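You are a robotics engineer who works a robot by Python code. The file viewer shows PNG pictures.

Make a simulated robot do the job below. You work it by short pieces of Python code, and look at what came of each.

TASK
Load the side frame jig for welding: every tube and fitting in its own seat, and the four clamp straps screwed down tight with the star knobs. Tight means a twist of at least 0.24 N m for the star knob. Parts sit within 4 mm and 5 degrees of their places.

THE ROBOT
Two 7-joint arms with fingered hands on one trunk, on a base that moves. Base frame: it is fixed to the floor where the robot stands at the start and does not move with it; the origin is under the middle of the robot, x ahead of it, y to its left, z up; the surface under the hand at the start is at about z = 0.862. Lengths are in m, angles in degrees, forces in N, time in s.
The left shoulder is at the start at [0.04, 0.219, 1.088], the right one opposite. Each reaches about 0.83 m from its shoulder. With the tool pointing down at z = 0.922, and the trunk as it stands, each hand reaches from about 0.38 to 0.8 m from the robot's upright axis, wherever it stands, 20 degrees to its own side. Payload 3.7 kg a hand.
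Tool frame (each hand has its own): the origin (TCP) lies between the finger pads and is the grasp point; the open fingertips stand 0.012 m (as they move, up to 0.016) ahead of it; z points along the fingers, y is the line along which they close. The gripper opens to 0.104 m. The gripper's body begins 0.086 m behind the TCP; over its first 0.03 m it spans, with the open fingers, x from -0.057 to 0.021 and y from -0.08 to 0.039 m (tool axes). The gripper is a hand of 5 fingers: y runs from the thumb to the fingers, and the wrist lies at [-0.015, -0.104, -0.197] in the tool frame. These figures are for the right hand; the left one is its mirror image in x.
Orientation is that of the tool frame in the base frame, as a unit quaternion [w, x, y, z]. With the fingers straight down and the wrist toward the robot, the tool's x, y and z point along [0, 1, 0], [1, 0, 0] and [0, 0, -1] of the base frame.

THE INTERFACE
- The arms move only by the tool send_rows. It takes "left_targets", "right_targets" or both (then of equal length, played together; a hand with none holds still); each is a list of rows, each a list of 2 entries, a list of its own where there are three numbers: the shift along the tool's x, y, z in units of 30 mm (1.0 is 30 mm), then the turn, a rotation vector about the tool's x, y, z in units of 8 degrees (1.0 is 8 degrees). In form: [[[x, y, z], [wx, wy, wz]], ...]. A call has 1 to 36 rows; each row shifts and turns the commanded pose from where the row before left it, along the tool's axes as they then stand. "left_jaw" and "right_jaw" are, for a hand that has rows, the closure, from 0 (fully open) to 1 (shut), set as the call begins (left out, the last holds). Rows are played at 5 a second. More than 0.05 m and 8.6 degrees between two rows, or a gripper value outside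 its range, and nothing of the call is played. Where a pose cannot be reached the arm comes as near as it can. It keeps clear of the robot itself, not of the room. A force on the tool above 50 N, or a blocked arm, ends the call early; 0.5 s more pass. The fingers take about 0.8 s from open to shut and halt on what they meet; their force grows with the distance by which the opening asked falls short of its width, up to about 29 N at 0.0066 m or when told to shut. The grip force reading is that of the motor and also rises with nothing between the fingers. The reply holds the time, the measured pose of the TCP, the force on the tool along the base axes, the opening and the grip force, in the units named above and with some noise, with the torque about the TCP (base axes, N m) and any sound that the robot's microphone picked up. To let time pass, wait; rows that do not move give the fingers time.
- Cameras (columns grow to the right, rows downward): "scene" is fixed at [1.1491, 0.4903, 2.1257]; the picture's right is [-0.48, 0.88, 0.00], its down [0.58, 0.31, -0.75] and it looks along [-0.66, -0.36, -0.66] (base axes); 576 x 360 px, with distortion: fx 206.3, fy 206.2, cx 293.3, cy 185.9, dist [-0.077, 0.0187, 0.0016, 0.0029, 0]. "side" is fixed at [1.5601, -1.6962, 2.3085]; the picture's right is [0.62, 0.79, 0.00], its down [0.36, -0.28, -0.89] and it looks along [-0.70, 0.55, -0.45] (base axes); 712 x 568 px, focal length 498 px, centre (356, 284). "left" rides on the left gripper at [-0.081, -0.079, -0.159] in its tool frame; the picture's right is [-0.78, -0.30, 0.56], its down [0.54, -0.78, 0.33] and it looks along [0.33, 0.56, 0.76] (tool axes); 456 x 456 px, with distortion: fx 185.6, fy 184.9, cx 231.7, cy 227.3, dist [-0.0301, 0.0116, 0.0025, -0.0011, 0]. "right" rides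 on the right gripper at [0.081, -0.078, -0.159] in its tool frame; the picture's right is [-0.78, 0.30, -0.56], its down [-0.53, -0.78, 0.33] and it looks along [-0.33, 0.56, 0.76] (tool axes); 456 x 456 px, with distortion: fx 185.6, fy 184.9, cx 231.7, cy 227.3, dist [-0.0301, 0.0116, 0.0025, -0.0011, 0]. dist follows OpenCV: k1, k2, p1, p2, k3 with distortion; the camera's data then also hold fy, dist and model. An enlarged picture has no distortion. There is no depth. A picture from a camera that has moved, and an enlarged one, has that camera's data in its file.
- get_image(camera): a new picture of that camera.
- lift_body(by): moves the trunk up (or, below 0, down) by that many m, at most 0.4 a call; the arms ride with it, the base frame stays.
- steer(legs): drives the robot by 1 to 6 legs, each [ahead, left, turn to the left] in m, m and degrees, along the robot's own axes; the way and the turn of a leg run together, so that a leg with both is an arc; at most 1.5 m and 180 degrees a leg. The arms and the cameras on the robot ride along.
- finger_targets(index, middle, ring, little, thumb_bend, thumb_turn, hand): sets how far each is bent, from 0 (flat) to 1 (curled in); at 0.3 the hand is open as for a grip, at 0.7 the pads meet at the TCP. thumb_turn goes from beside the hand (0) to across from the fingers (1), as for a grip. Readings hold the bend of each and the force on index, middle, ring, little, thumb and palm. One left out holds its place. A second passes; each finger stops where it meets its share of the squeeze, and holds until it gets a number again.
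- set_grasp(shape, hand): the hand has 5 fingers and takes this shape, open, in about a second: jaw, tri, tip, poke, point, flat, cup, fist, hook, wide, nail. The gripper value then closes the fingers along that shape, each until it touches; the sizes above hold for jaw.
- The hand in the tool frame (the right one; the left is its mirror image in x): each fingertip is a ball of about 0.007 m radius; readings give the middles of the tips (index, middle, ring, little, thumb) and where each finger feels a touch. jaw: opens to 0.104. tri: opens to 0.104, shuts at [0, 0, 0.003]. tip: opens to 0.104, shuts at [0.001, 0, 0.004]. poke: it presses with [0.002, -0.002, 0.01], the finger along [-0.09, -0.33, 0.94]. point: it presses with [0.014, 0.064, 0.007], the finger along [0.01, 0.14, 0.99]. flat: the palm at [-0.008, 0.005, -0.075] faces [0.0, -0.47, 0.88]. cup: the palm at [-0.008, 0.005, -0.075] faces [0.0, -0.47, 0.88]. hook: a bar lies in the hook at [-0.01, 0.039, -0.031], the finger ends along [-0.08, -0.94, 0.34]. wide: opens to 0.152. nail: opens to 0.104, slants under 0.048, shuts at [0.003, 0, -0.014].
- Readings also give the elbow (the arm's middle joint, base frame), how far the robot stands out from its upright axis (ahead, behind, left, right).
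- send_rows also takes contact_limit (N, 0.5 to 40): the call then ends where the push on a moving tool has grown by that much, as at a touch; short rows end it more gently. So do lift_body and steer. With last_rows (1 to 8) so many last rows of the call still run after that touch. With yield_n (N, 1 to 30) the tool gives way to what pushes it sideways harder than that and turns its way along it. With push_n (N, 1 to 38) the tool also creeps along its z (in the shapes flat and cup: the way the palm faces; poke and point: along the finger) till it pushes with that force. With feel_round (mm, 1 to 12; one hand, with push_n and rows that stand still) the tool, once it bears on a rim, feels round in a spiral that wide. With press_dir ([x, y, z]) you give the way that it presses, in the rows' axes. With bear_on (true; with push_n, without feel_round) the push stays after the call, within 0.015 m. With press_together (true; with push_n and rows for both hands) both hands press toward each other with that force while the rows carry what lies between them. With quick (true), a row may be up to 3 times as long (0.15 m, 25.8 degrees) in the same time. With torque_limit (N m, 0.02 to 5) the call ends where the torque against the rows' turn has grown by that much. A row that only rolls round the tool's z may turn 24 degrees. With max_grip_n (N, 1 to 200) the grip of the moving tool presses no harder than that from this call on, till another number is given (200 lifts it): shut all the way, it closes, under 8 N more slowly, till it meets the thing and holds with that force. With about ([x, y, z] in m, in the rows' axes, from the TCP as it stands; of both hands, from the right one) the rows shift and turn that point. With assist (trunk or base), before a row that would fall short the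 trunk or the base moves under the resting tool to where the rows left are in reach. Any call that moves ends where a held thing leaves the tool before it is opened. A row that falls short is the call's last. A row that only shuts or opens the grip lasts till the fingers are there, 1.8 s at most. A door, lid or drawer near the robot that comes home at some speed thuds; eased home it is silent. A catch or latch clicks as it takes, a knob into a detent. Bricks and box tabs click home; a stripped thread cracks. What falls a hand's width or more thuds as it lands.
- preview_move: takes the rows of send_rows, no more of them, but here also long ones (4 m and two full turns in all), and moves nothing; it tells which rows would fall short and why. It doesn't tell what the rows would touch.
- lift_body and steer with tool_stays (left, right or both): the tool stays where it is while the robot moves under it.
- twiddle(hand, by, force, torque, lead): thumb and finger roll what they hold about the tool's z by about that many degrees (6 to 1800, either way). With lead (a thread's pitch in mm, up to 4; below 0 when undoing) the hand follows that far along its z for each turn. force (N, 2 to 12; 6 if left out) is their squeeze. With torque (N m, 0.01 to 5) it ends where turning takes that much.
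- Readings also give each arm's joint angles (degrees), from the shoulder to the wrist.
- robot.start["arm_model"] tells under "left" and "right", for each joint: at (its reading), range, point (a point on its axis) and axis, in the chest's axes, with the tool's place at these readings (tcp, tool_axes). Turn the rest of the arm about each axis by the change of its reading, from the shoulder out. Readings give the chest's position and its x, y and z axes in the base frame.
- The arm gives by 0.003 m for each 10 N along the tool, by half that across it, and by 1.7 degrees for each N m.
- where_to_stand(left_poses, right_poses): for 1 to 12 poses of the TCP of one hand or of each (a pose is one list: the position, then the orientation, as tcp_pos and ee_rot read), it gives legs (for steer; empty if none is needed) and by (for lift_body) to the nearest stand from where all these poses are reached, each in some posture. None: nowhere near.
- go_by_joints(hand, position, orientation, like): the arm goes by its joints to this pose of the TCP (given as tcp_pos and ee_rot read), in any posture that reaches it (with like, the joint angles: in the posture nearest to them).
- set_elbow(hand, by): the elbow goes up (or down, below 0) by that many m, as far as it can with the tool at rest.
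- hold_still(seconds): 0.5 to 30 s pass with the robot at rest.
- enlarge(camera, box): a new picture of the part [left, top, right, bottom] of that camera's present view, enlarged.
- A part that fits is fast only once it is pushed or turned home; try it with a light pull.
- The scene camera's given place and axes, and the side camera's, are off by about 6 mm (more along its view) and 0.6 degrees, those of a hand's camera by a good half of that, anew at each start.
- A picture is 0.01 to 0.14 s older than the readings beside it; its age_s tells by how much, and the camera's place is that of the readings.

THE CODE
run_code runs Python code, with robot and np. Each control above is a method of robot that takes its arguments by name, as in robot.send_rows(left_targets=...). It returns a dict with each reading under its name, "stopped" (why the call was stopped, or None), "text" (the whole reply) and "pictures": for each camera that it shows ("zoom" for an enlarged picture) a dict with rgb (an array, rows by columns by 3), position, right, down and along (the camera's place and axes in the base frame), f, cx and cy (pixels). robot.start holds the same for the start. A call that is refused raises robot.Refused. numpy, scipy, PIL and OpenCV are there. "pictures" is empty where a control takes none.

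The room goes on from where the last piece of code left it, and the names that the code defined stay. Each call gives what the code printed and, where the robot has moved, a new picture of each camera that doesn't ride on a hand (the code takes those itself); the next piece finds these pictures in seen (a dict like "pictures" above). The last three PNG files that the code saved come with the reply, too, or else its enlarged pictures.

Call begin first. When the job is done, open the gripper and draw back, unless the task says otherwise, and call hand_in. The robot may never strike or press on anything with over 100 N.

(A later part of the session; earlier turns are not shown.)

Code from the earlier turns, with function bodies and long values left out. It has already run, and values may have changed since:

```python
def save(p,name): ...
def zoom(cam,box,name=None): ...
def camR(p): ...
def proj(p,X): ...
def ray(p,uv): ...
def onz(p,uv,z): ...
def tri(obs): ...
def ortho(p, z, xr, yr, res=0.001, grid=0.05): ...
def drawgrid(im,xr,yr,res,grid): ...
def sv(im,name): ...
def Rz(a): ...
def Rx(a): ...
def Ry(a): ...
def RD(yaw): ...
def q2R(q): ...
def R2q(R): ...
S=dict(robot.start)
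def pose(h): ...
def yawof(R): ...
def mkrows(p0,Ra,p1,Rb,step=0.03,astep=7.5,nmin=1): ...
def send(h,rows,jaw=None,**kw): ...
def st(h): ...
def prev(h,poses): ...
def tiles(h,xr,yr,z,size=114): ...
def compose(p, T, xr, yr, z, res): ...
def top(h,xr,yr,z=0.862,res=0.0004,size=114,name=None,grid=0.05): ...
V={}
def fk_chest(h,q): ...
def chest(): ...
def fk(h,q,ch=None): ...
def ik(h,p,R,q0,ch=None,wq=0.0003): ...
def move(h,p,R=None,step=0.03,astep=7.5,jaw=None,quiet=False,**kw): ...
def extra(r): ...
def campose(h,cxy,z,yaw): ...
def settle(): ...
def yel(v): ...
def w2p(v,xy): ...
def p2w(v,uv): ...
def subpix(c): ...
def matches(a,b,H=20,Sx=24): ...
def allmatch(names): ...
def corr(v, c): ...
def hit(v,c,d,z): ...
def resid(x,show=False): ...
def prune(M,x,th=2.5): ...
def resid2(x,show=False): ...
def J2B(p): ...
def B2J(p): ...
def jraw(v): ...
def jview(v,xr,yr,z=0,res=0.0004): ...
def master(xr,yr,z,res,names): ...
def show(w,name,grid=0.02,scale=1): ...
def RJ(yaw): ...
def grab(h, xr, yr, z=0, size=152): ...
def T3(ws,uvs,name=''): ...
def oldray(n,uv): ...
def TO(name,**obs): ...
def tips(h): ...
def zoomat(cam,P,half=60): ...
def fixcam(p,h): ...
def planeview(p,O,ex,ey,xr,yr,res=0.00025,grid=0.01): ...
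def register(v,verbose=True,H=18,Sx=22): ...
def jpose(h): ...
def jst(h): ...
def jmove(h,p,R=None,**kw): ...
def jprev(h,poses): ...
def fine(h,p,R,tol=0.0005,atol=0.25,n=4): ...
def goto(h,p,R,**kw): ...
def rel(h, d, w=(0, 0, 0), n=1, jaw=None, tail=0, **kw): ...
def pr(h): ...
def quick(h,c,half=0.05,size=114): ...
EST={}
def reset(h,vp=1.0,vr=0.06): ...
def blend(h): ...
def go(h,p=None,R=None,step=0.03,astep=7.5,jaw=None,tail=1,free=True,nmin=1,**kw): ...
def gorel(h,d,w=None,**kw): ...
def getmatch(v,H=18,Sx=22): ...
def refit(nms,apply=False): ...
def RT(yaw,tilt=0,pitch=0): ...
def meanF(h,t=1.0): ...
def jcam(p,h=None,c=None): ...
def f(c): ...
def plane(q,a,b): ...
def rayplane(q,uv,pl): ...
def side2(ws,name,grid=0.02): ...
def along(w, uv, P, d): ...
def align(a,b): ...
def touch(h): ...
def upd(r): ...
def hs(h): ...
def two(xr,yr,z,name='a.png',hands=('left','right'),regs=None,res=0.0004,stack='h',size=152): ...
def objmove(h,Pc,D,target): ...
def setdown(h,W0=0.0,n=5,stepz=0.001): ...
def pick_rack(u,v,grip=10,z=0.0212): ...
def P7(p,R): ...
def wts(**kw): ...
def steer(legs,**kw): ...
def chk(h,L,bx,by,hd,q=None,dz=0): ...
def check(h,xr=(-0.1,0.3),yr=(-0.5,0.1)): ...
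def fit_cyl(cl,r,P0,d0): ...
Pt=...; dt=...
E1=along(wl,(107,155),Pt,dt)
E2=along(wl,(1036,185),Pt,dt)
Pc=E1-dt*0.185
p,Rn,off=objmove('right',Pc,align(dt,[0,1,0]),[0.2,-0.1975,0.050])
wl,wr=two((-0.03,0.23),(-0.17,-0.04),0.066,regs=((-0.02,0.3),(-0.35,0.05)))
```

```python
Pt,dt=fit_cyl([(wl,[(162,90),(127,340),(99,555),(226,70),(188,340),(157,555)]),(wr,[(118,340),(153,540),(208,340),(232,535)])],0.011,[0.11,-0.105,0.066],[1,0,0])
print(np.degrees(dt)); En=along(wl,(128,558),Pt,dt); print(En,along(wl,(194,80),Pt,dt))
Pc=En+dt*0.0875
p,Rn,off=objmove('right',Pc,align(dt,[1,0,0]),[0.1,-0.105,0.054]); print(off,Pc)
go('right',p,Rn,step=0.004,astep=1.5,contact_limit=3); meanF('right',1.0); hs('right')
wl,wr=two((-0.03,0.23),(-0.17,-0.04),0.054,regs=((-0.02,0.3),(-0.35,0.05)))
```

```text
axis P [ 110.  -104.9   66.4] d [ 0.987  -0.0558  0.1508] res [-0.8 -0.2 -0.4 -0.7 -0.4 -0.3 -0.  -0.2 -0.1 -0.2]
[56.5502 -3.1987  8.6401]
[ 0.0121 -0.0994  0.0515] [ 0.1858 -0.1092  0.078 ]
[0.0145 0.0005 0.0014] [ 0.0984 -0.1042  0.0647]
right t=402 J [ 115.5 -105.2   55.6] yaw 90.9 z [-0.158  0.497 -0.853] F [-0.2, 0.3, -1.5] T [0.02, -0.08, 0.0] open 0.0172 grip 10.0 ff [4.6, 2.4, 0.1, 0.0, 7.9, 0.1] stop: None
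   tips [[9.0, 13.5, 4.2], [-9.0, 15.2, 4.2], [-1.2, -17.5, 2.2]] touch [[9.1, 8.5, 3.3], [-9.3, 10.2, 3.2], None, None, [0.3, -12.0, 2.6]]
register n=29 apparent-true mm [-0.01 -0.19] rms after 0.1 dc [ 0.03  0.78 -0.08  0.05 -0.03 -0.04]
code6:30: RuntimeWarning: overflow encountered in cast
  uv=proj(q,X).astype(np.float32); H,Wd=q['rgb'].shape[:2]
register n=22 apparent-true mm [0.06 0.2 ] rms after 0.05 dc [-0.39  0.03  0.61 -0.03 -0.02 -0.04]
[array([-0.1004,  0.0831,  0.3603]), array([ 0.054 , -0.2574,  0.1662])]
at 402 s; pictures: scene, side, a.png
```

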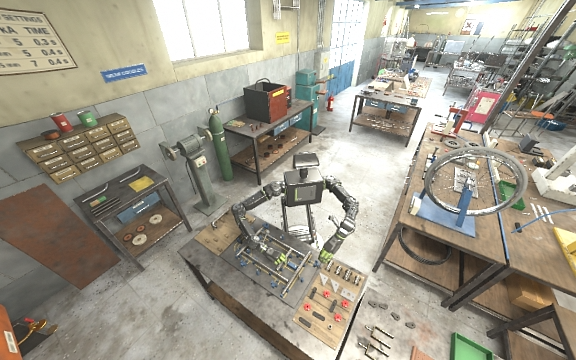

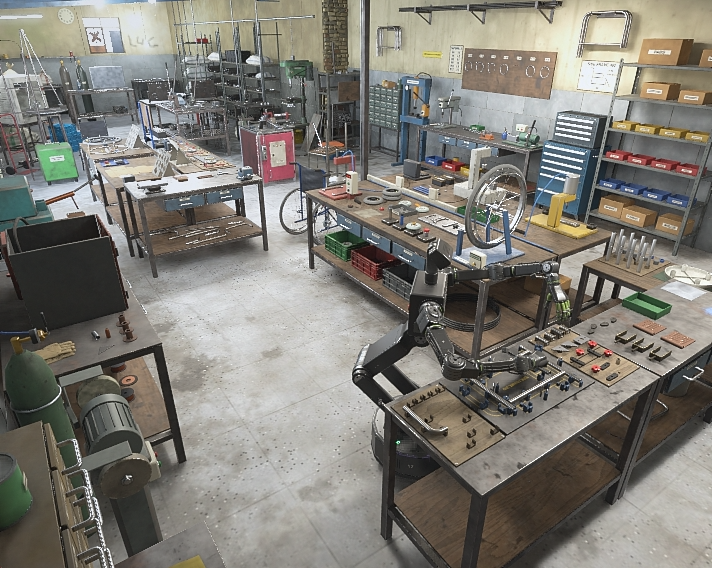

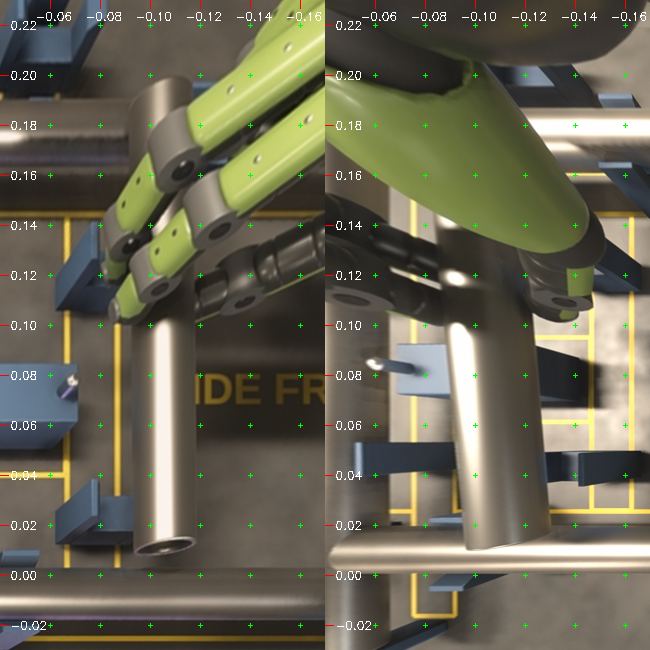

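```python
Pt,dt=fit_cyl([(wl,[(129,110),(132,340),(134,548),(191,85),(194,340),(196,542)]),(wr,[(112,225),(121,330),(142,545),(209,330),(225,520)])],0.011,[0.11,-0.105,0.054],[1,0,0])
print(np.degrees(dt)); En=along(wl,(165,546),Pt,dt); print(En,along(wl,(160,97),Pt,dt))
Pc=En+dt*0.0875
p,Rn,off=objmove('right',Pc,align(dt,[1,0,0]),[0.1,-0.105,0.05]); print(off,Pc)
go('right',p,Rn,step=0.003,astep=1,contact_limit=3,free=False)
ok=gorel('right',[0,0,-0.026],step=0.0025,contact_limit=3,free=False); hs('right'); print(meanF('right',0.5),jpose('right')[0]-off)
wl,wr=two((-0.03,0.23),(-0.17,-0.04),0.027,regs=((-0.02,0.3),(-0.35,0.05)))
```

```text
axis P [ 110.  -105.3   53. ] d [0.9986 0.0351 0.0389] res [-0.5 -0.5 -0.3 -0.5 -0.3 -0.3 -0.2 -0.1 -0.3 -0.4 -0.2]
[57.2169  2.0136  2.2308]
[ 0.0133 -0.1087  0.0493] [ 0.1891 -0.1025  0.0561]
[0.0142 0.0005 0.0024] [ 0.1007 -0.1056  0.0527]
NOTE: stopped in row 12 (right hand): the force on the tool changed by as much as was asked; the commanded pose now lies on the row's line, as far along as the tool got
right t=406 J [ 114.5 -105.1   29.5] yaw 88.2 z [-0.17   0.496 -0.852] F [-0.5, -1.0, -1.4] T [0.01, 0.0, 0.06] open 0.0169 grip 9.7 ff [4.8, 3.2, 0.1, 0.1, 8.9, 0.0] stop: stopped in row 12 (right hand): the force on the tool changed by as much as was asked; the commanded pose now lies on the row's line, as far along as the tool got
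   tips [[9.0, 13.5, 4.2], [-9.0, 15.2, 4.2], [-0.2, -17.7, 1.6]] touch [[9.3, 9.1, 3.6], [-8.0, 10.1, 2.7], None, None, [0.8, -11.9, 2.2]]
[ 0.2  -0.44 -1.21] [ 0.1002 -0.1055  0.0273]
register n=32 apparent-true mm [ 0.   -0.08] rms after 0.08 dc [ 0.11  0.5  -0.7   0.03 -0.09  0.01]
register n=20 apparent-true mm [0.25 1.54] rms after 0.06 dc [-0.34  0.78 -0.72 -0.04  0.01 -0.04]
[array([-0.1006,  0.0828,  0.3608]), array([ 0.0523, -0.2543,  0.1424])]
at 407 s; pictures: scene, side, a.png
```

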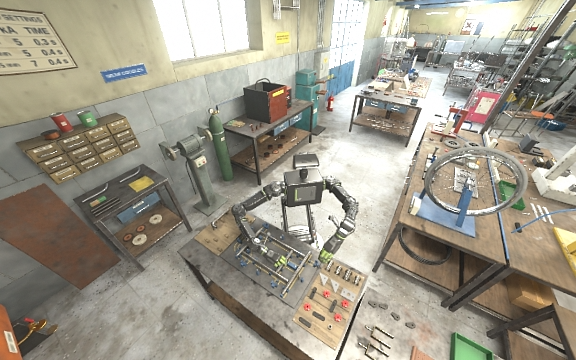

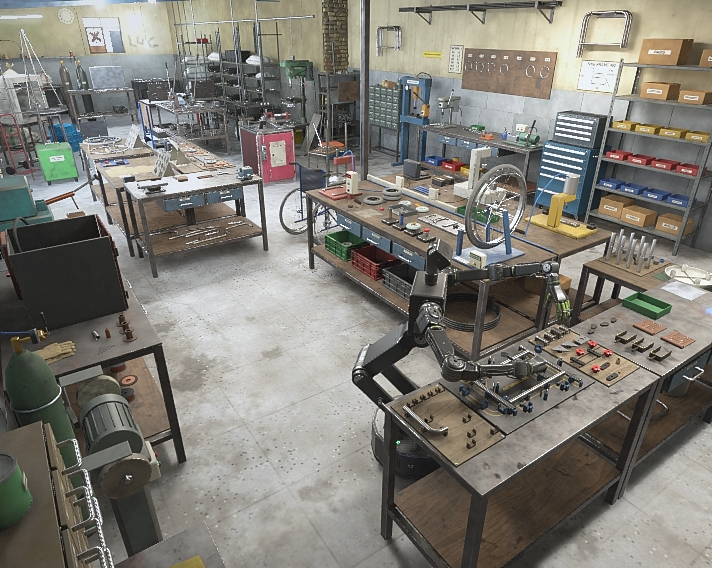

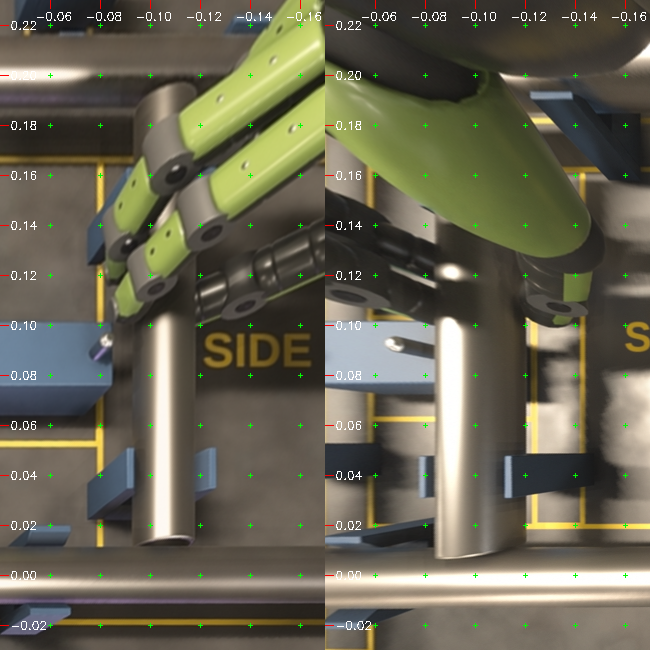

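```python
setdown('right',0.3)
go('right',jaw=0.70,tail=3); hs('right')
gorel('right',[0,-0.015,0.04],step=0.005,contact_limit=3); gorel('right',[0,-0.02,0.05]); hs('right')
go('right',[0.1,-0.4,0.13],RT(90,0)); go('right',[0.13,-0.66,0.10],RT(90,0)); settle()
v=grab('right',(-0.1,0.3),(-0.82,-0.35)); register(v); w1=jview(v,(-0.08,0.22),(-0.82,-0.66),0.018); v['dc']=np.zeros(6); w1b=jview(v,(-0.08,0.22),(-0.82,-0.66),0.018)
w2=jview(V['t2'],(-0.08,0.22),(-0.82,-0.66),0.018); side2([w1,w1b,w2],'a.png'); print(w1['position'],w2['position'])
```

```text
setdown 1 [0.37 0.92 0.2 ]
right t=410 J [ 113.7 -104.4   28.3] yaw 88.1 z [-0.169  0.498 -0.851] F [0.6, 0.3, 0.1] T [-0.01, -0.01, 0.01] open 0.0312 grip 0.0 ff [0.0, 0.0, 0.1, 0.0, 0.0, 0.1] stop: None
   tips [[9.5, 22.4, 5.1], [-7.4, 22.3, 4.4], [0.1, -24.8, 3.3]] touch [None, None, None, None, None]
right t=413 J [ 113.3 -140.7  118. ] yaw 88.0 z [-0.168  0.498 -0.851] F [0.0, 0.7, -0.1] T [0.0, 0.02, 0.01] open 0.0312 grip 0.0 ff [0.1, 0.1, 0.0, 0.0, 0.0, 0.1] stop: None
   tips [[9.5, 22.4, 5.1], [-7.4, 22.3, 4.4], [0.1, -24.8, 3.3]] touch [None, None, None, None, None]
register n=10 apparent-true mm [-0.36  0.83] rms after 0.27 dc [ 0.7  -0.8  -0.6  -0.18  0.09 -0.28]
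[ 0.044  -0.7373  0.2604] [ 0.0653 -0.637   0.361 ]
at 418 s; pictures: scene, side, a.png
```

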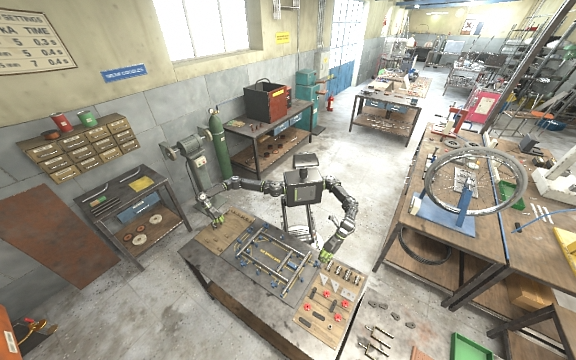

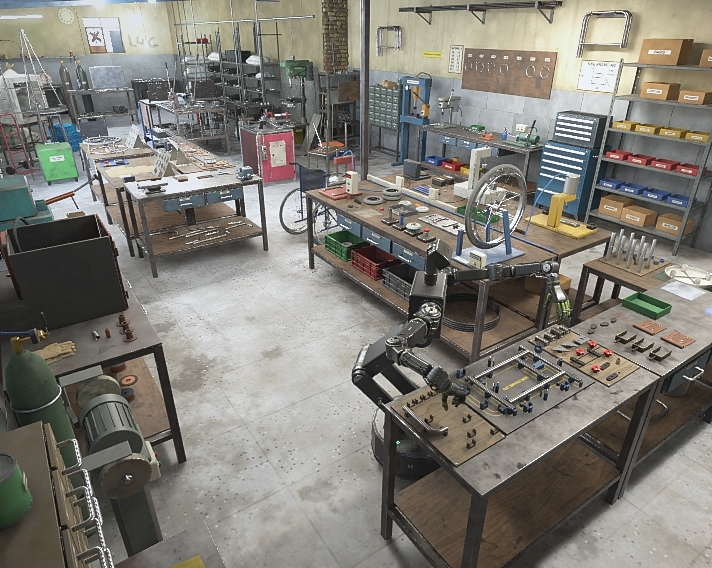

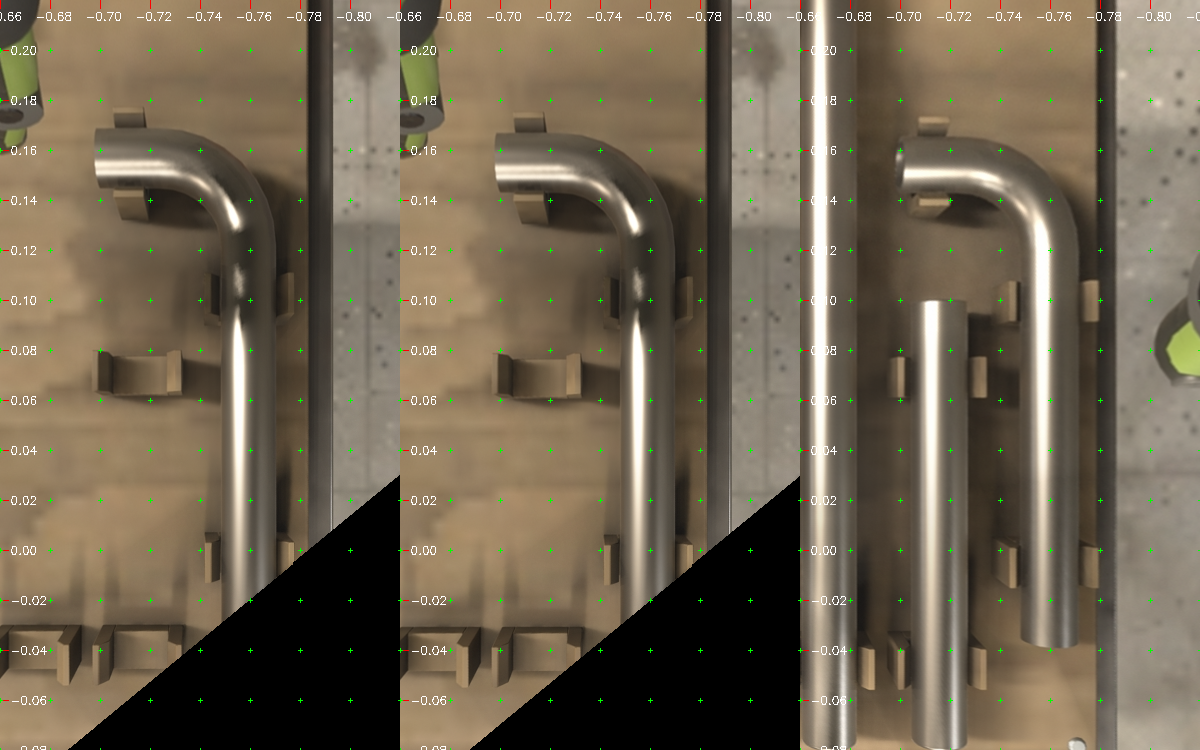

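```python
path=[([0.1,-0.66,0.15],RT(30,-15)),([0.08,-0.72,0.15],RT(-30,-30)),([0.067,-0.7595,0.10],RT(-90,-30)),([0.067,-0.7595,0.02],RT(-90,-30)),([0.067,-0.7595,0.10],RT(-90,-30)),([0.112,-0.467,0.1],RT(-90,-30)),([0.112,-0.467,0.03],RT(-90,-30))]
print(jprev('right',path)); chk('right',path,0.0096,-0.0485,39.2)
```

```text
every row is in reach
   [ 0.1  -0.66  0.15] [ 71. 128. -60.  93. 109. -82. -17.] err 0.000 elbow [ 0.22 -0.5   1.16]
   [ 0.08 -0.72  0.15] [ 55. 131. -61.  82. 108. -88.  31.] err 0.000 elbow [ 0.22 -0.49  1.21]
   [ 0.067 -0.76   0.1  ] [ 51. 136. -75.  86. 111. -79.  85.] err 0.000 elbow [ 0.2  -0.48  1.23]
   [ 0.067 -0.76   0.02 ] [ 55. 132. -86.  89. 107. -68.  88.] err 0.000 elbow [ 0.21 -0.49  1.2 ]
   [ 0.067 -0.76   0.1  ] [ 51. 136. -75.  86. 112. -79.  85.] err 0.000 elbow [ 0.2  -0.48  1.23]
   [ 0.112 -0.467  0.1  ] [ 22. 123. -30. 110. 112. -81. 136.] err 0.000 elbow [ 0.32 -0.43  1.24]
   [ 0.112 -0.467  0.03 ] [ 19. 118. -37. 113. 105. -72. 140.] err 0.000 elbow [ 0.34 -0.44  1.22]
at 418 s; pictures: scene, side
```

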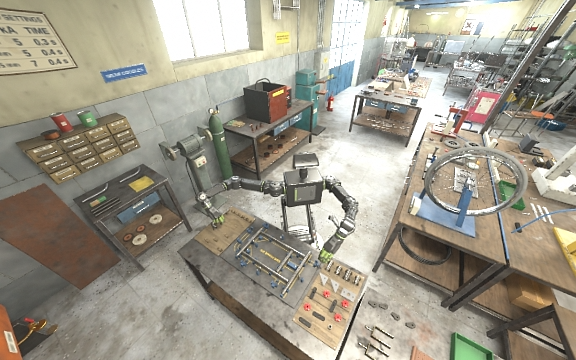

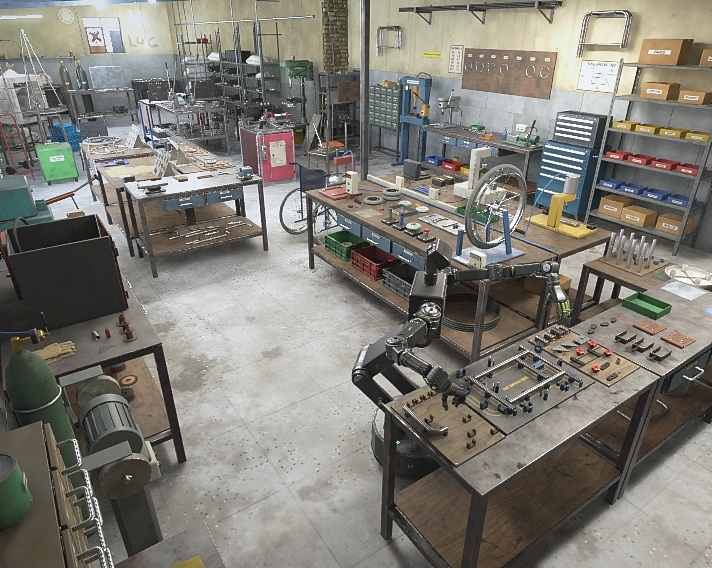

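```python
for p,R in path[:2]: go('right',p,R,tail=0)
Rg=RT(-90,-30); C=np.array([0.067,-0.7598,0.018]); T_=C-0.0027*Rg[:,2]
go('right',T_-0.07*Rg[:,2],Rg,jaw=0.71); go('right',T_-0.03*Rg[:,2],Rg,step=0.01); hs('right')
ok=go('right',T_,Rg,step=0.003,contact_limit=3.5); hs('right'); print(T_)
if ok:
    go('right',jaw=1,tail=3,max_grip_n=11); hs('right')
    gorel('right',[0,0,0.012],step=0.002,free=False); print(meanF('right',1)); hs('right')
sv(zoomat('side',pose('right')[0],45)['rgb'],'b.png')
```

```text
right t=426 J [  67.5 -775.4   46.9] yaw -90.1 z [-0.01   0.504 -0.864] F [-0.1, -0.3, -0.1] T [0.01, 0.01, 0.01] open 0.0306 grip 0.0 ff [0.0, 0.0, 0.1, 0.1, 0.0, 0.0] stop: None
   tips [[8.9, 21.4, 3.5], [-8.5, 21.9, 3.9], [0.1, -24.8, 3.3]] touch [None, None, None, None, None]
right t=429 J [  67.3 -761.4   22.9] yaw -90.1 z [ 0.006  0.503 -0.865] F [0.8, 0.6, 1.5] T [0.04, 0.01, 0.01] open 0.0306 grip 0.0 ff [0.0, 0.0, 0.0, 0.0, 1.4, 0.0] stop: None
   tips [[8.9, 21.4, 3.5], [-8.5, 21.9, 3.9], [0.1, -24.8, 3.3]] touch [None, None, None, None, [-3.2, -25.5, 12.5]]
[ 0.067  -0.7611  0.0203]
right t=431 J [  68.1 -762.7   21.3] yaw -90.2 z [ 0.006  0.501 -0.866] F [-0.6, -3.4, -0.6] T [-0.03, 0.0, -0.04] open 0.0182 grip 11.3 ff [6.6, 4.4, 0.0, 0.0, 8.2, 0.0] stop: None
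   tips [[9.4, 14.1, 5.0], [-8.3, 14.1, 4.0], [0.2, -19.5, 1.4]] touch [[8.6, 8.8, 4.1], [-8.7, 9.7, 4.1], None, None, [0.1, -13.5, 3.7]]
[-0.05  0.03 -1.51]
right t=434 J [  66.4 -761.3   32.3] yaw -90.0 z [ 0.002  0.499 -0.867] F [0.8, 0.7, -1.7] T [-0.02, 0.02, -0.01] open 0.0177 grip 10.7 ff [5.7, 3.7, 0.1, 0.0, 8.1, 0.0] stop: None
   tips [[8.7, 13.0, 5.1], [-8.6, 12.6, 4.0], [0.5, -20.4, 2.0]] touch [[9.5, 7.5, 4.1], [-8.7, 8.0, 3.7], None, None, [0.8, -13.5, 2.8]]
at 434 s; pictures: scene, side, b.png
```

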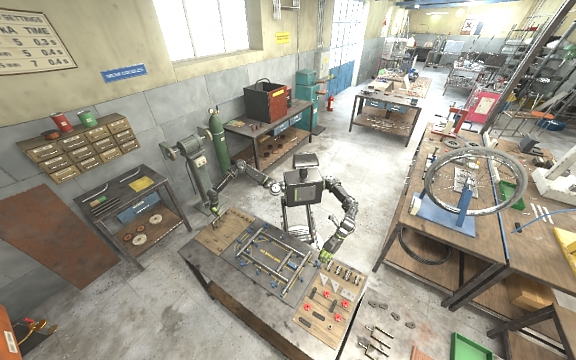

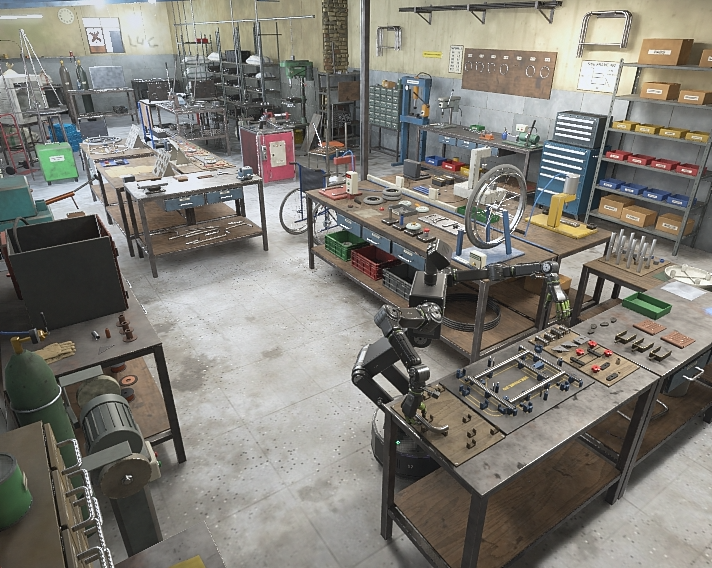

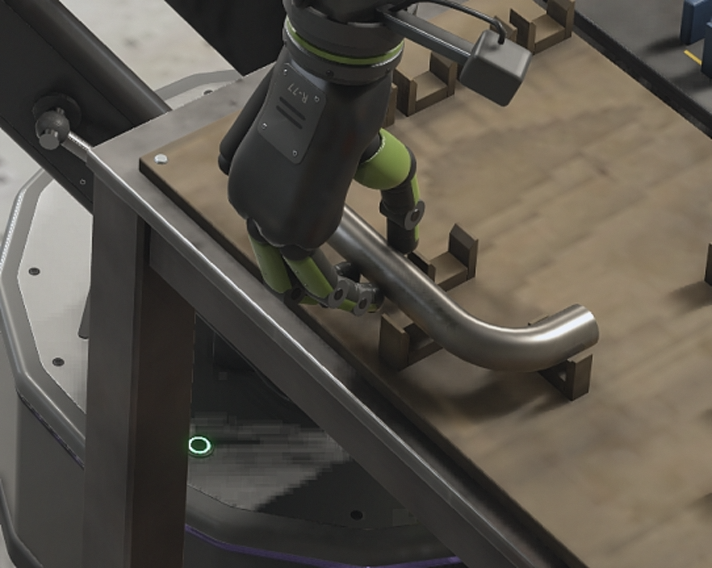

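```python
gorel('right',[0,0,0.06],step=0.015,tail=0)
Ct=np.array([0.112,-0.467,0.09])
go('right',Ct-0.0027*Rg[:,2],Rg,step=0.025,tail=0); go('right',Ct-0.0027*Rg[:,2]-[0,0,0.03],Rg,step=0.008); meanF('right',1); hs('right')
def sideview(xr,yr,z,res=0.0004,cam='side'):
    c=J2B([[x,y,z] for x in xr for y in yr]); p0=robot.get_image(camera=cam)['pictures'][cam]; uv=proj(p0,c); lo=uv.min(0)-6;hi=uv.max(0)+6
    q=jcam(zoom(cam,[int(lo[0]),int(lo[1]),int(hi[0]),int(hi[1])]),cam); return compose(q,[],xr,yr,z,res)
(wr,)=two((-0.02,0.25),(-0.52,-0.37),0.06,regs=((-0.05,0.25),(-0.5,-0.25)),hands=('right',))
ws=sideview((-0.02,0.25),(-0.52,-0.37),0.06)
vl=grab('left',(0,0.3),(-0.6,-0.05),0,size=114); register(vl); wl=jview(vl,(-0.02,0.25),(-0.52,-0.37),0.06)
side2([wl,wr,ws],'a.png')
```

```text
right t=440 J [ 112.5 -467.1   61.2] yaw -90.1 z [ 0.002  0.499 -0.867] F [0.7, -0.2, -1.2] T [0.01, 0.02, 0.05] open 0.0169 grip 11.5 ff [6.1, 2.7, 0.0, 0.0, 7.7, 0.0] stop: None
   tips [[9.3, 13.4, 4.2], [-9.0, 12.7, 4.5], [1.2, -20.3, 3.9]] touch [[8.6, 7.9, 4.9], [-8.7, 7.6, 5.1], None, None, [1.4, -14.1, 3.5]]
register n=32 apparent-true mm [-1.46  0.22] rms after 0.03 dc [-0.74 -0.98 -1.37  0.1   0.    0.01]
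[array([ 0.1977, -0.4796,  0.2399])]
register n=49 apparent-true mm [-0.07 -0.16] rms after 0.05 dc [ 0.43  0.47 -0.17  0.04 -0.07 -0.02]
at 440 s; pictures: scene, side, a.png
```

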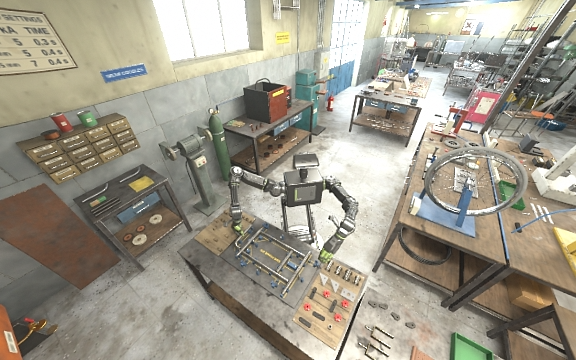

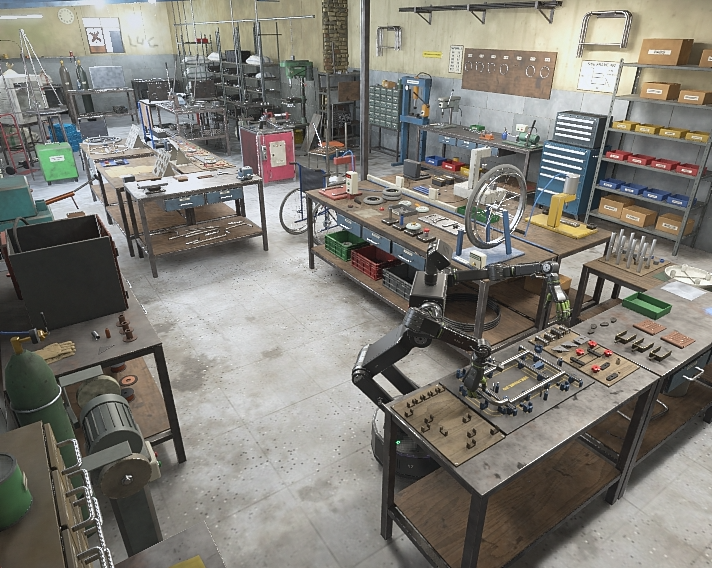

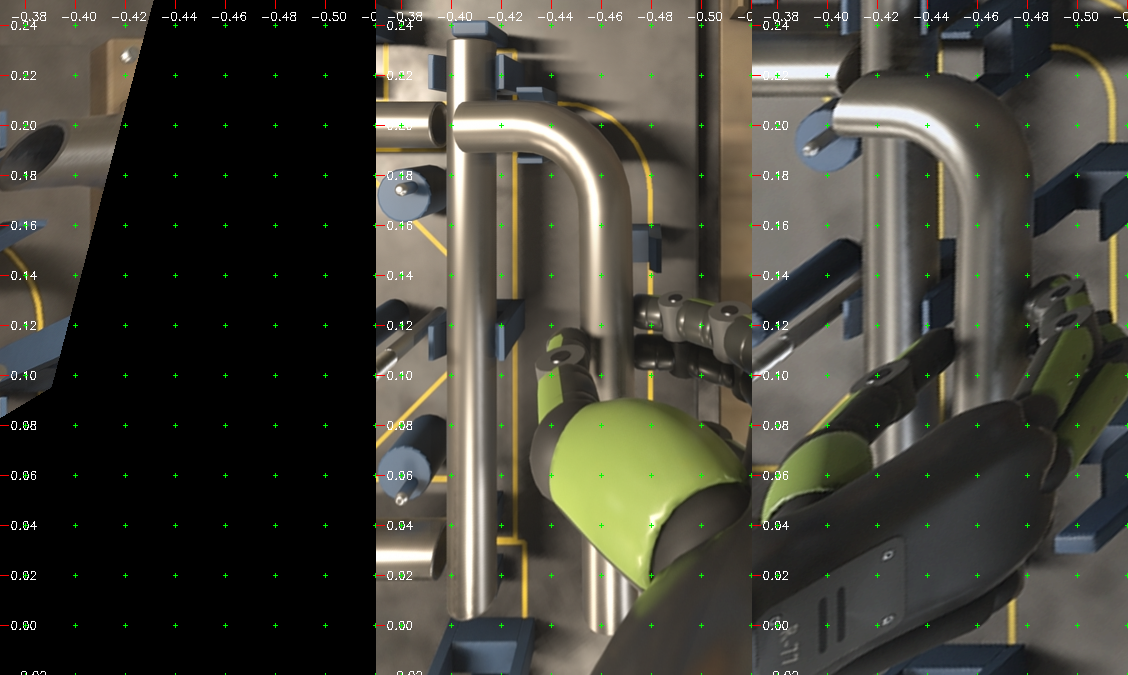

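```python
Pt,dt=fit_cyl([(wr,[(204,225),(204,330),(206,610),(256,225),(256,330),(261,605)]),(ws,[(208,200),(201,400),(281,200),(275,400)])],0.011,[0.11,-0.463,0.058],[1,0,0]); print(np.degrees(dt))
Es=T3([wl,wr],[(33,156),(88,127)],'short end')
k=(Es-Pt)@dt; Cn=Pt+dt*k; sdir=(Es-Cn)/np.linalg.norm(Es-Cn); print('corner',Cn,'short dir',sdir,np.linalg.norm(Es-Cn))
```

```text
axis P [ 110.  -461.9   55.8] d [ 0.9986  0.015  -0.0506] res [-0.5 -0.2 -0.2 -0.1 -0.6 -0.  -0.4 -0.3 -0.5 -0.3]
[57.2159  0.8602 -2.8994]
short end  [ 198.9 -400.7   48.7] res [0.4 0.4]
corner [ 0.2    -0.4606  0.0513] short dir [-0.0172  0.9989 -0.0438] 0.059930563102678545
at 440 s; pictures: none, as the robot has not moved
```

```python
def frame(a,b):
    a=np.array(a,float)/np.linalg.norm(a); b=np.array(b,float); b=b-a*(a@b); b/=np.linalg.norm(b); return np.c_[a,b,np.cross(a,b)]
D=Ry(-0.7)@frame(dt,sdir).T
p,Rn,off=objmove('right',Cn,D,[0.2,-0.4674,0.052]); print(off)
go('right',p,Rn,step=0.003,astep=1,contact_limit=3,free=False)
ok=gorel('right',[0,0,-0.029],step=0.0025,contact_limit=3,free=False); hs('right'); print(meanF('right',0.5),jpose('right')[0]-off)
(wr,)=two((-0.02,0.25),(-0.52,-0.37),0.027,regs=((-0.05,0.25),(-0.5,-0.25)),hands=('right',))
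ws=sideview((-0.02,0.25),(-0.52,-0.37),0.027); side2([wr,ws],'a.png')
```

```text
[-0.0884 -0.0063  0.0049]
NOTE: stopped in row 12 (right hand): the force on the tool changed by as much as was asked; the commanded pose now lies on the row's line, as far along as the tool got
right t=444 J [ 112.  -474.4   31.4] yaw -90.1 z [ 0.062  0.537 -0.841] F [-0.2, -0.1, -0.9] T [0.08, 0.02, -0.01] open 0.0164 grip 11.7 ff [5.5, 2.5, 0.1, 0.0, 8.6, 0.0] stop: stopped in row 12 (right hand): the force on the tool changed by as much as was asked; the commanded pose now lies on the row's line, as far along as the tool got
   tips [[9.3, 13.4, 4.2], [-9.0, 12.7, 4.5], [-0.6, -19.4, 3.2]] touch [[8.1, 8.8, 5.3], [-9.2, 7.1, 3.8], None, None, [0.3, -14.6, 4.1]]
[-0.01  0.14 -0.26] [ 0.2004 -0.4681  0.0265]
register n=31 apparent-true mm [-1.51 -1.61] rms after 0.03 dc [-1.72 -0.05 -0.75 -0.03 -0.06 -0.03]
[array([ 0.1854, -0.4951,  0.2144])]
at 445 s; pictures: scene, side, a.png
```

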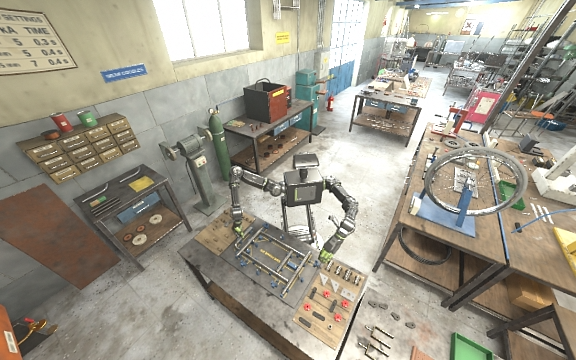

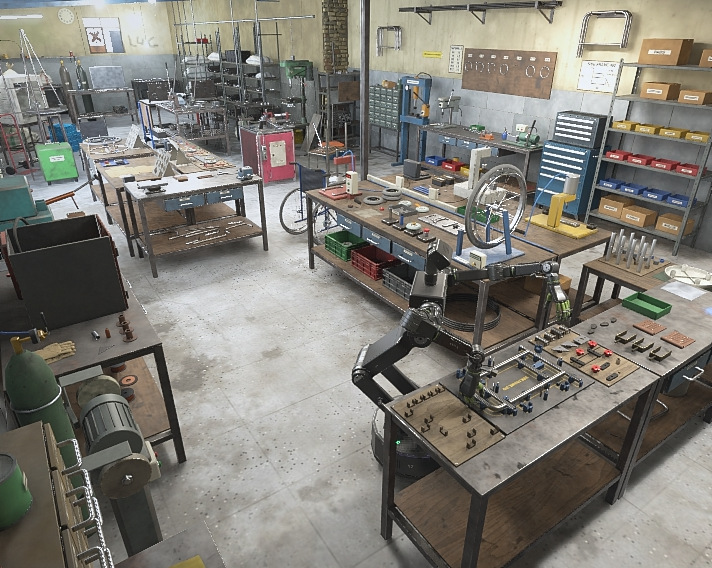

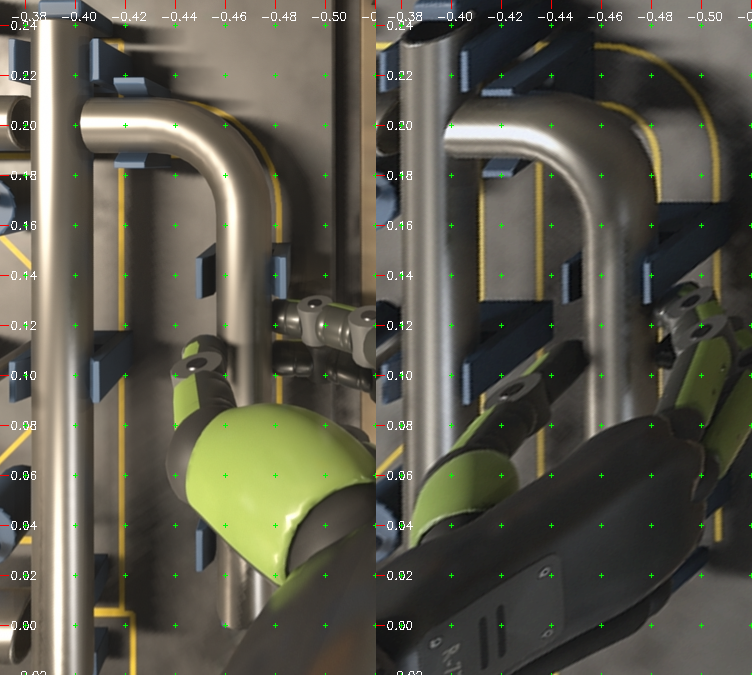

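```python
setdown('right',0.5)
go('right',jaw=0.69,tail=3); hs('right')
Rn=EST['right']['R']; gorel('right',-0.04*Rn[:,2],step=0.005,contact_limit=3); gorel('right',[0,0,0.07]); hs('right')
go('right',[0.05,-0.47,0.15],RT(-30,-10)); go('right',[0.09,-0.50,0.13],RT(0,0)); settle()
v=grab('right',(-0.12,0.3),(-0.55,-0.2)); register(v); show(jview(v,(-0.11,0.28),(-0.55,-0.25),0.027),'a.png')
```

```text
setdown 0 [-0.22 -0.28 -0.1 ]
right t=447 J [ 110.3 -473.2   32.2] yaw -89.9 z [ 0.063  0.536 -0.842] F [-0.2, 0.7, 0.3] T [-0.02, -0.05, 0.04] open 0.0317 grip 0.2 ff [0.0, 0.1, 0.0, 0.0, 0.0, 0.0] stop: None
   tips [[9.0, 22.3, 3.6], [-8.7, 24.2, 3.7], [0.1, -24.8, 2.7]] touch [None, None, None, None, None]
right t=451 J [ 108.3 -496.8  135.6] yaw -90.0 z [ 0.062  0.536 -0.842] F [0.5, 0.4, -0.5] T [0.01, 0.03, 0.0] open 0.0317 grip 0.0 ff [0.1, 0.0, 0.0, 0.1, 0.0, 0.0] stop: None
   tips [[9.0, 22.3, 3.6], [-8.7, 24.2, 3.7], [0.1, -24.8, 2.7]] touch [None, None, None, None, None]
register n=21 apparent-true mm [ 1.36 -1.36] rms after 0.06 dc [-1.58  0.17 -1.52 -0.03  0.05 -0.01]
at 455 s; pictures: scene, side, a.png
```

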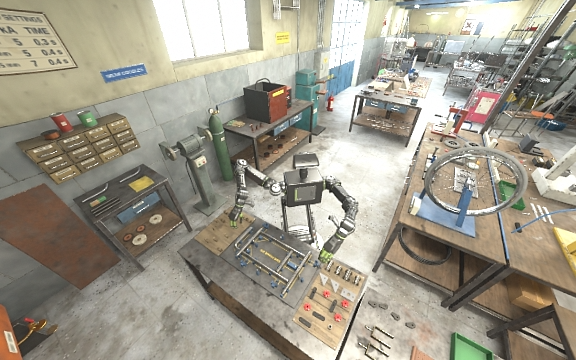

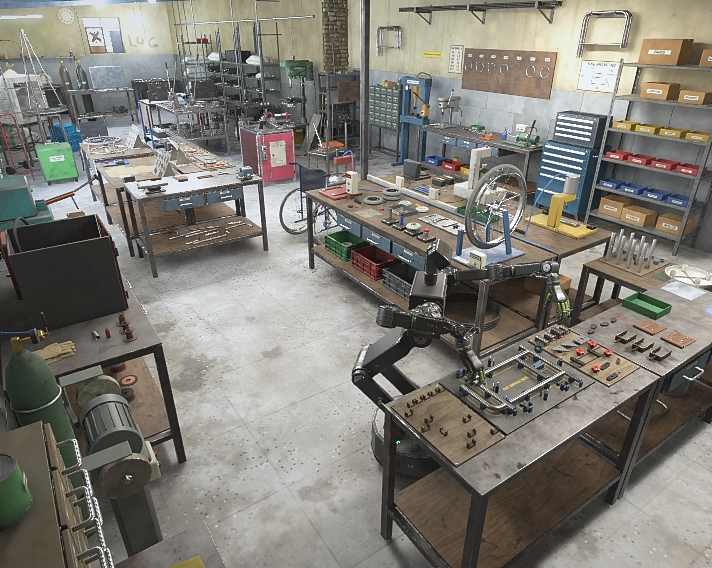

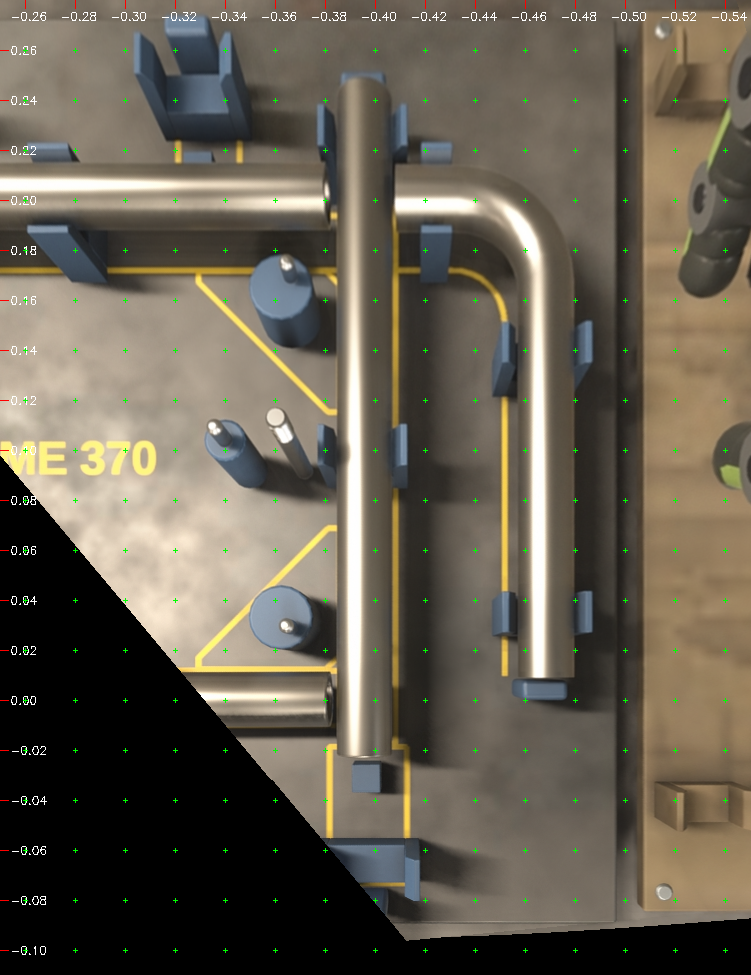

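```python
LL=[([-0.04,0.34,0.02],RT(-90)),([-0.04,0.15,0.02],RT(-90)),([0.232,-0.075,0.03],RT(-90)),([0.232,-0.325,0.03],RT(-90)),([0.232,-0.325,0.1],RT(-90)),([-0.045,-0.395,0.03],RT(-90)),([0,0.045,0.03],RT(0)),
([0.06,0.235,0.015],RT(-45)),([0.03,-0.365,0.035],RT(45,-15)),([0.06,0.16,0.015],RT(135)),([0.17,-0.365,0.035],RT(-45,15)),([0.07,0.327,0.015],RT(0)),([0.284,0.308,0.02],RT(0)),([0.333,0.18,0.01],RT(0)),([0.17,0.277,0.01],RT(90)),([0.1,-0.37,0.05],RT(0))]
chk('left',LL,0.04,0.13,-35)
go('right',[0.0,-0.30,0.2],RT(30,0)); go('left',[-0.12,0.12,0.2],RT(10,0))
steer([[0,0,-39.2],[0.03,0.178,0],[0,0,-35]]); jst('left'); jst('right'); print(S['left_elbow'],S['right_elbow'])
```

```text
[-0.04  0.34  0.02] [ 109.  130.  -92.   86.  115. -107.  -94.] err 0.000 elbow [0.2  0.6  1.03]
   [-0.04  0.15  0.02] [ 110.  129. -100.  122.  116.  -85.  -63.] err 0.000 elbow [0.21 0.6  1.02]
   [ 0.232 -0.075  0.03 ] [  98.   61. -103.   67.  128.  -65.  -62.] err 0.000 elbow [0.49 0.41 1.11]
   [ 0.232 -0.325  0.03 ] [  93.   21. -102.   35.  130.  -62.  -54.] err 0.000 elbow [0.5  0.19 1.1 ]
   [ 0.232 -0.325  0.1  ] [ 100.   19. -101.   31.  130.  -69.  -52.] err 0.000 elbow [0.5  0.18 1.13]
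   [-0.045 -0.395  0.03 ] [  99.   25. -101.  100.   84.  -46.   21.] err 0.000 elbow [0.51 0.21 1.13]
   [0.    0.045 0.03 ] [ 164.  115. -146.  143.   58. -106.   61.] err 0.350 elbow [0.35 0.54 0.96]
   [0.06  0.235 0.015] [ 158.  136. -108.  108.   78. -104.  -36.] err 0.000 elbow [0.27 0.52 0.89]
   [ 0.03  -0.365  0.035] [ 109.    5. -115.   73.  101.  -91.  139.] err 0.000 elbow [0.45 0.12 1.18]
   [0.06  0.16  0.015] [ 135.   78. -146.   95.   99. -114.  171.] err 0.373 elbow [0.43 0.5  1.13]
   [ 0.17  -0.365  0.035] [ 113.   26. -130.   89.   52.  -32.   82.] err 0.000 elbow [0.49 0.23 1.19]
   [0.07  0.327 0.015] [104. 134. -95. 109.  77. -61.   8.] err 0.000 elbow [0.18 0.6  1.03]
   [0.284 0.308 0.02 ] [ 100.   93. -102.   64.   88.  -52.    3.] err 0.000 elbow [0.38 0.54 1.08]
   [0.333 0.18  0.01 ] [  98.   79. -104.   66.   80.  -50.   24.] err 0.000 elbow [0.44 0.49 1.09]
   [0.17  0.277 0.01 ] [  99.   91. -103.   91.   58. -106.  118.] err 0.000 elbow [0.39 0.54 1.09]
   [ 0.1  -0.37  0.05] [ 97.  15. -96.  81.  60. -92.  98.] err 0.000 elbow [0.49 0.16 1.12]
steer:  [0.0417, 0.1235, -35.1]
left t=464 J [  62.9 -328.2  200.7] yaw -64.4 z [ 0.002  0.001 -1.   ] F [0.2, -0.1, 0.1] T [0.02, 0.0, 0.01] open 0.1038 grip 0.0 ff [0.0, 0.0, 0.0, 0.0, 0.1, 0.0] stop: None
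right t=464 J [-310.4 -555.9  199.6] yaw -44.6 z [ 0.004  0.002 -1.   ] F [0.0, -0.3, -0.5] T [-0.01, 0.0, -0.01] open 0.0317 grip 0.1 ff [0.0, 0.1, 0.1, 0.1, 0.0, 0.0] stop: None
[0.5168, 0.2565, 1.13] [-0.2386, -0.2697, 1.2607]
at 464 s; pictures: scene, side
```

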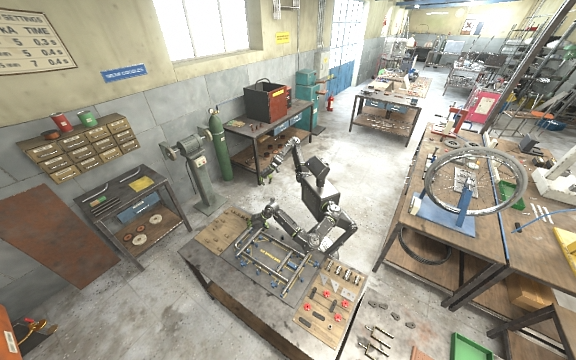

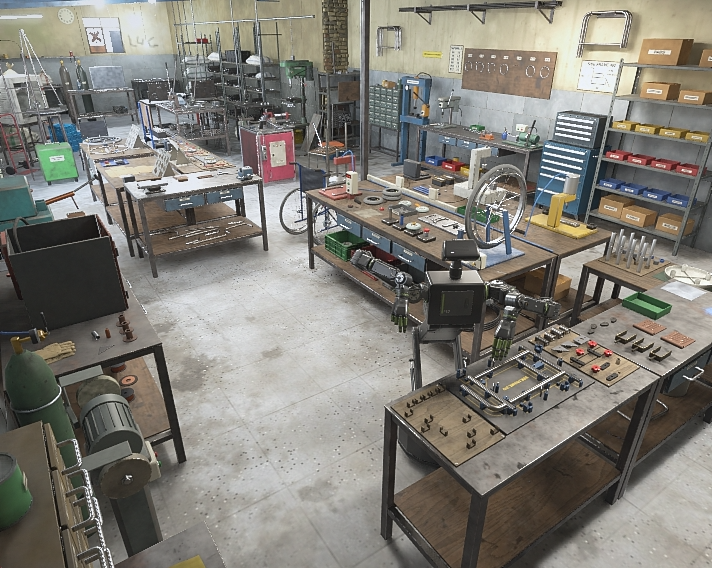

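```python
upd(robot.set_grasp(shape='tip',hand='left'))
go('left',[0.15,-0.15,0.13],RT(-80),jaw=0.6); v=check('left')
go('left',[0.12,0.0,0.13],RT(-80)); v=check('left',yr=(-0.3,0.1))
print(jprev('left',[([0.06,0.12,0.10],RT(-90)),([0.04,0.26,0.10],RT(-90))]))
go('left',[0.06,0.12,0.10],RT(-90)); settle(); print(S['left_elbow'],S['left_joint angles']); V['s1']=grab('left',(-0.1,0.12),(-0.1,0.4)); register(V['s1'])
go('left',[0.04,0.26,0.10],RT(-90)); settle(); print(S['left_elbow'],S['left_joint angles']); V['s2']=grab('left',(-0.1,0.12),(-0.1,0.4)); register(V['s2'])
def vs(ws,name,grid=0.02):
    L=[]
    for w in ws:
        im=w['rgb'].copy(); drawgrid(im,w['xr'],w['yr'],w['res'],grid); L.append(im)
    sv(np.vstack(L),name); print([w['position'] for w in ws])
ws1,ws2,ws3=[jview(V[n],(-0.09,0.01),(0.11,0.39),0.018,0.00025) for n in ('s1','s2','f2')]
vs([ws1,ws2,ws3],'a.png')
```

```text
register n=55 apparent-true mm [ 1.13 -0.7 ] rms after 0.05 dc [ 1.59  0.76 -0.42  0.08 -0.07 -0.1 ]
   true-read at TCP (jig axes) mm [-1.13  0.81 -0.68] rot [-0.13  0.01  0.05]
register n=59 apparent-true mm [0.96 0.03] rms after 0.06 dc [ 0.86  0.64 -1.13  0.11 -0.04  0.05]
   true-read at TCP (jig axes) mm [-0.9   0.84  0.34] rot [-0.09 -0.04 -0.08]
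every row is in reach
[0.3091, 0.576, 1.1168] [74.5, 109.6, -66.5, 104.5, 129.9, -79.2, -62.8]
register n=15 apparent-true mm [ 1.46 -0.79] rms after 0.23 dc [ 1.74  1.15 -2.08  0.09 -0.04 -0.  ]
[0.2622, 0.5916, 1.1197] [78.3, 118.0, -72.6, 87.0, 132.2, -94.6, -84.4]
register n=5 apparent-true mm [ 1.91 -1.66] rms after 0.11 dc [ 2.58  2.24 -2.24  0.21 -0.08 -0.05]
[array([-0.0221,  0.2005,  0.2586]), array([-0.0431,  0.3427,  0.2597]), array([0.0109, 0.1974, 0.3192])]
at 475 s; pictures: scene, side, a.png
```

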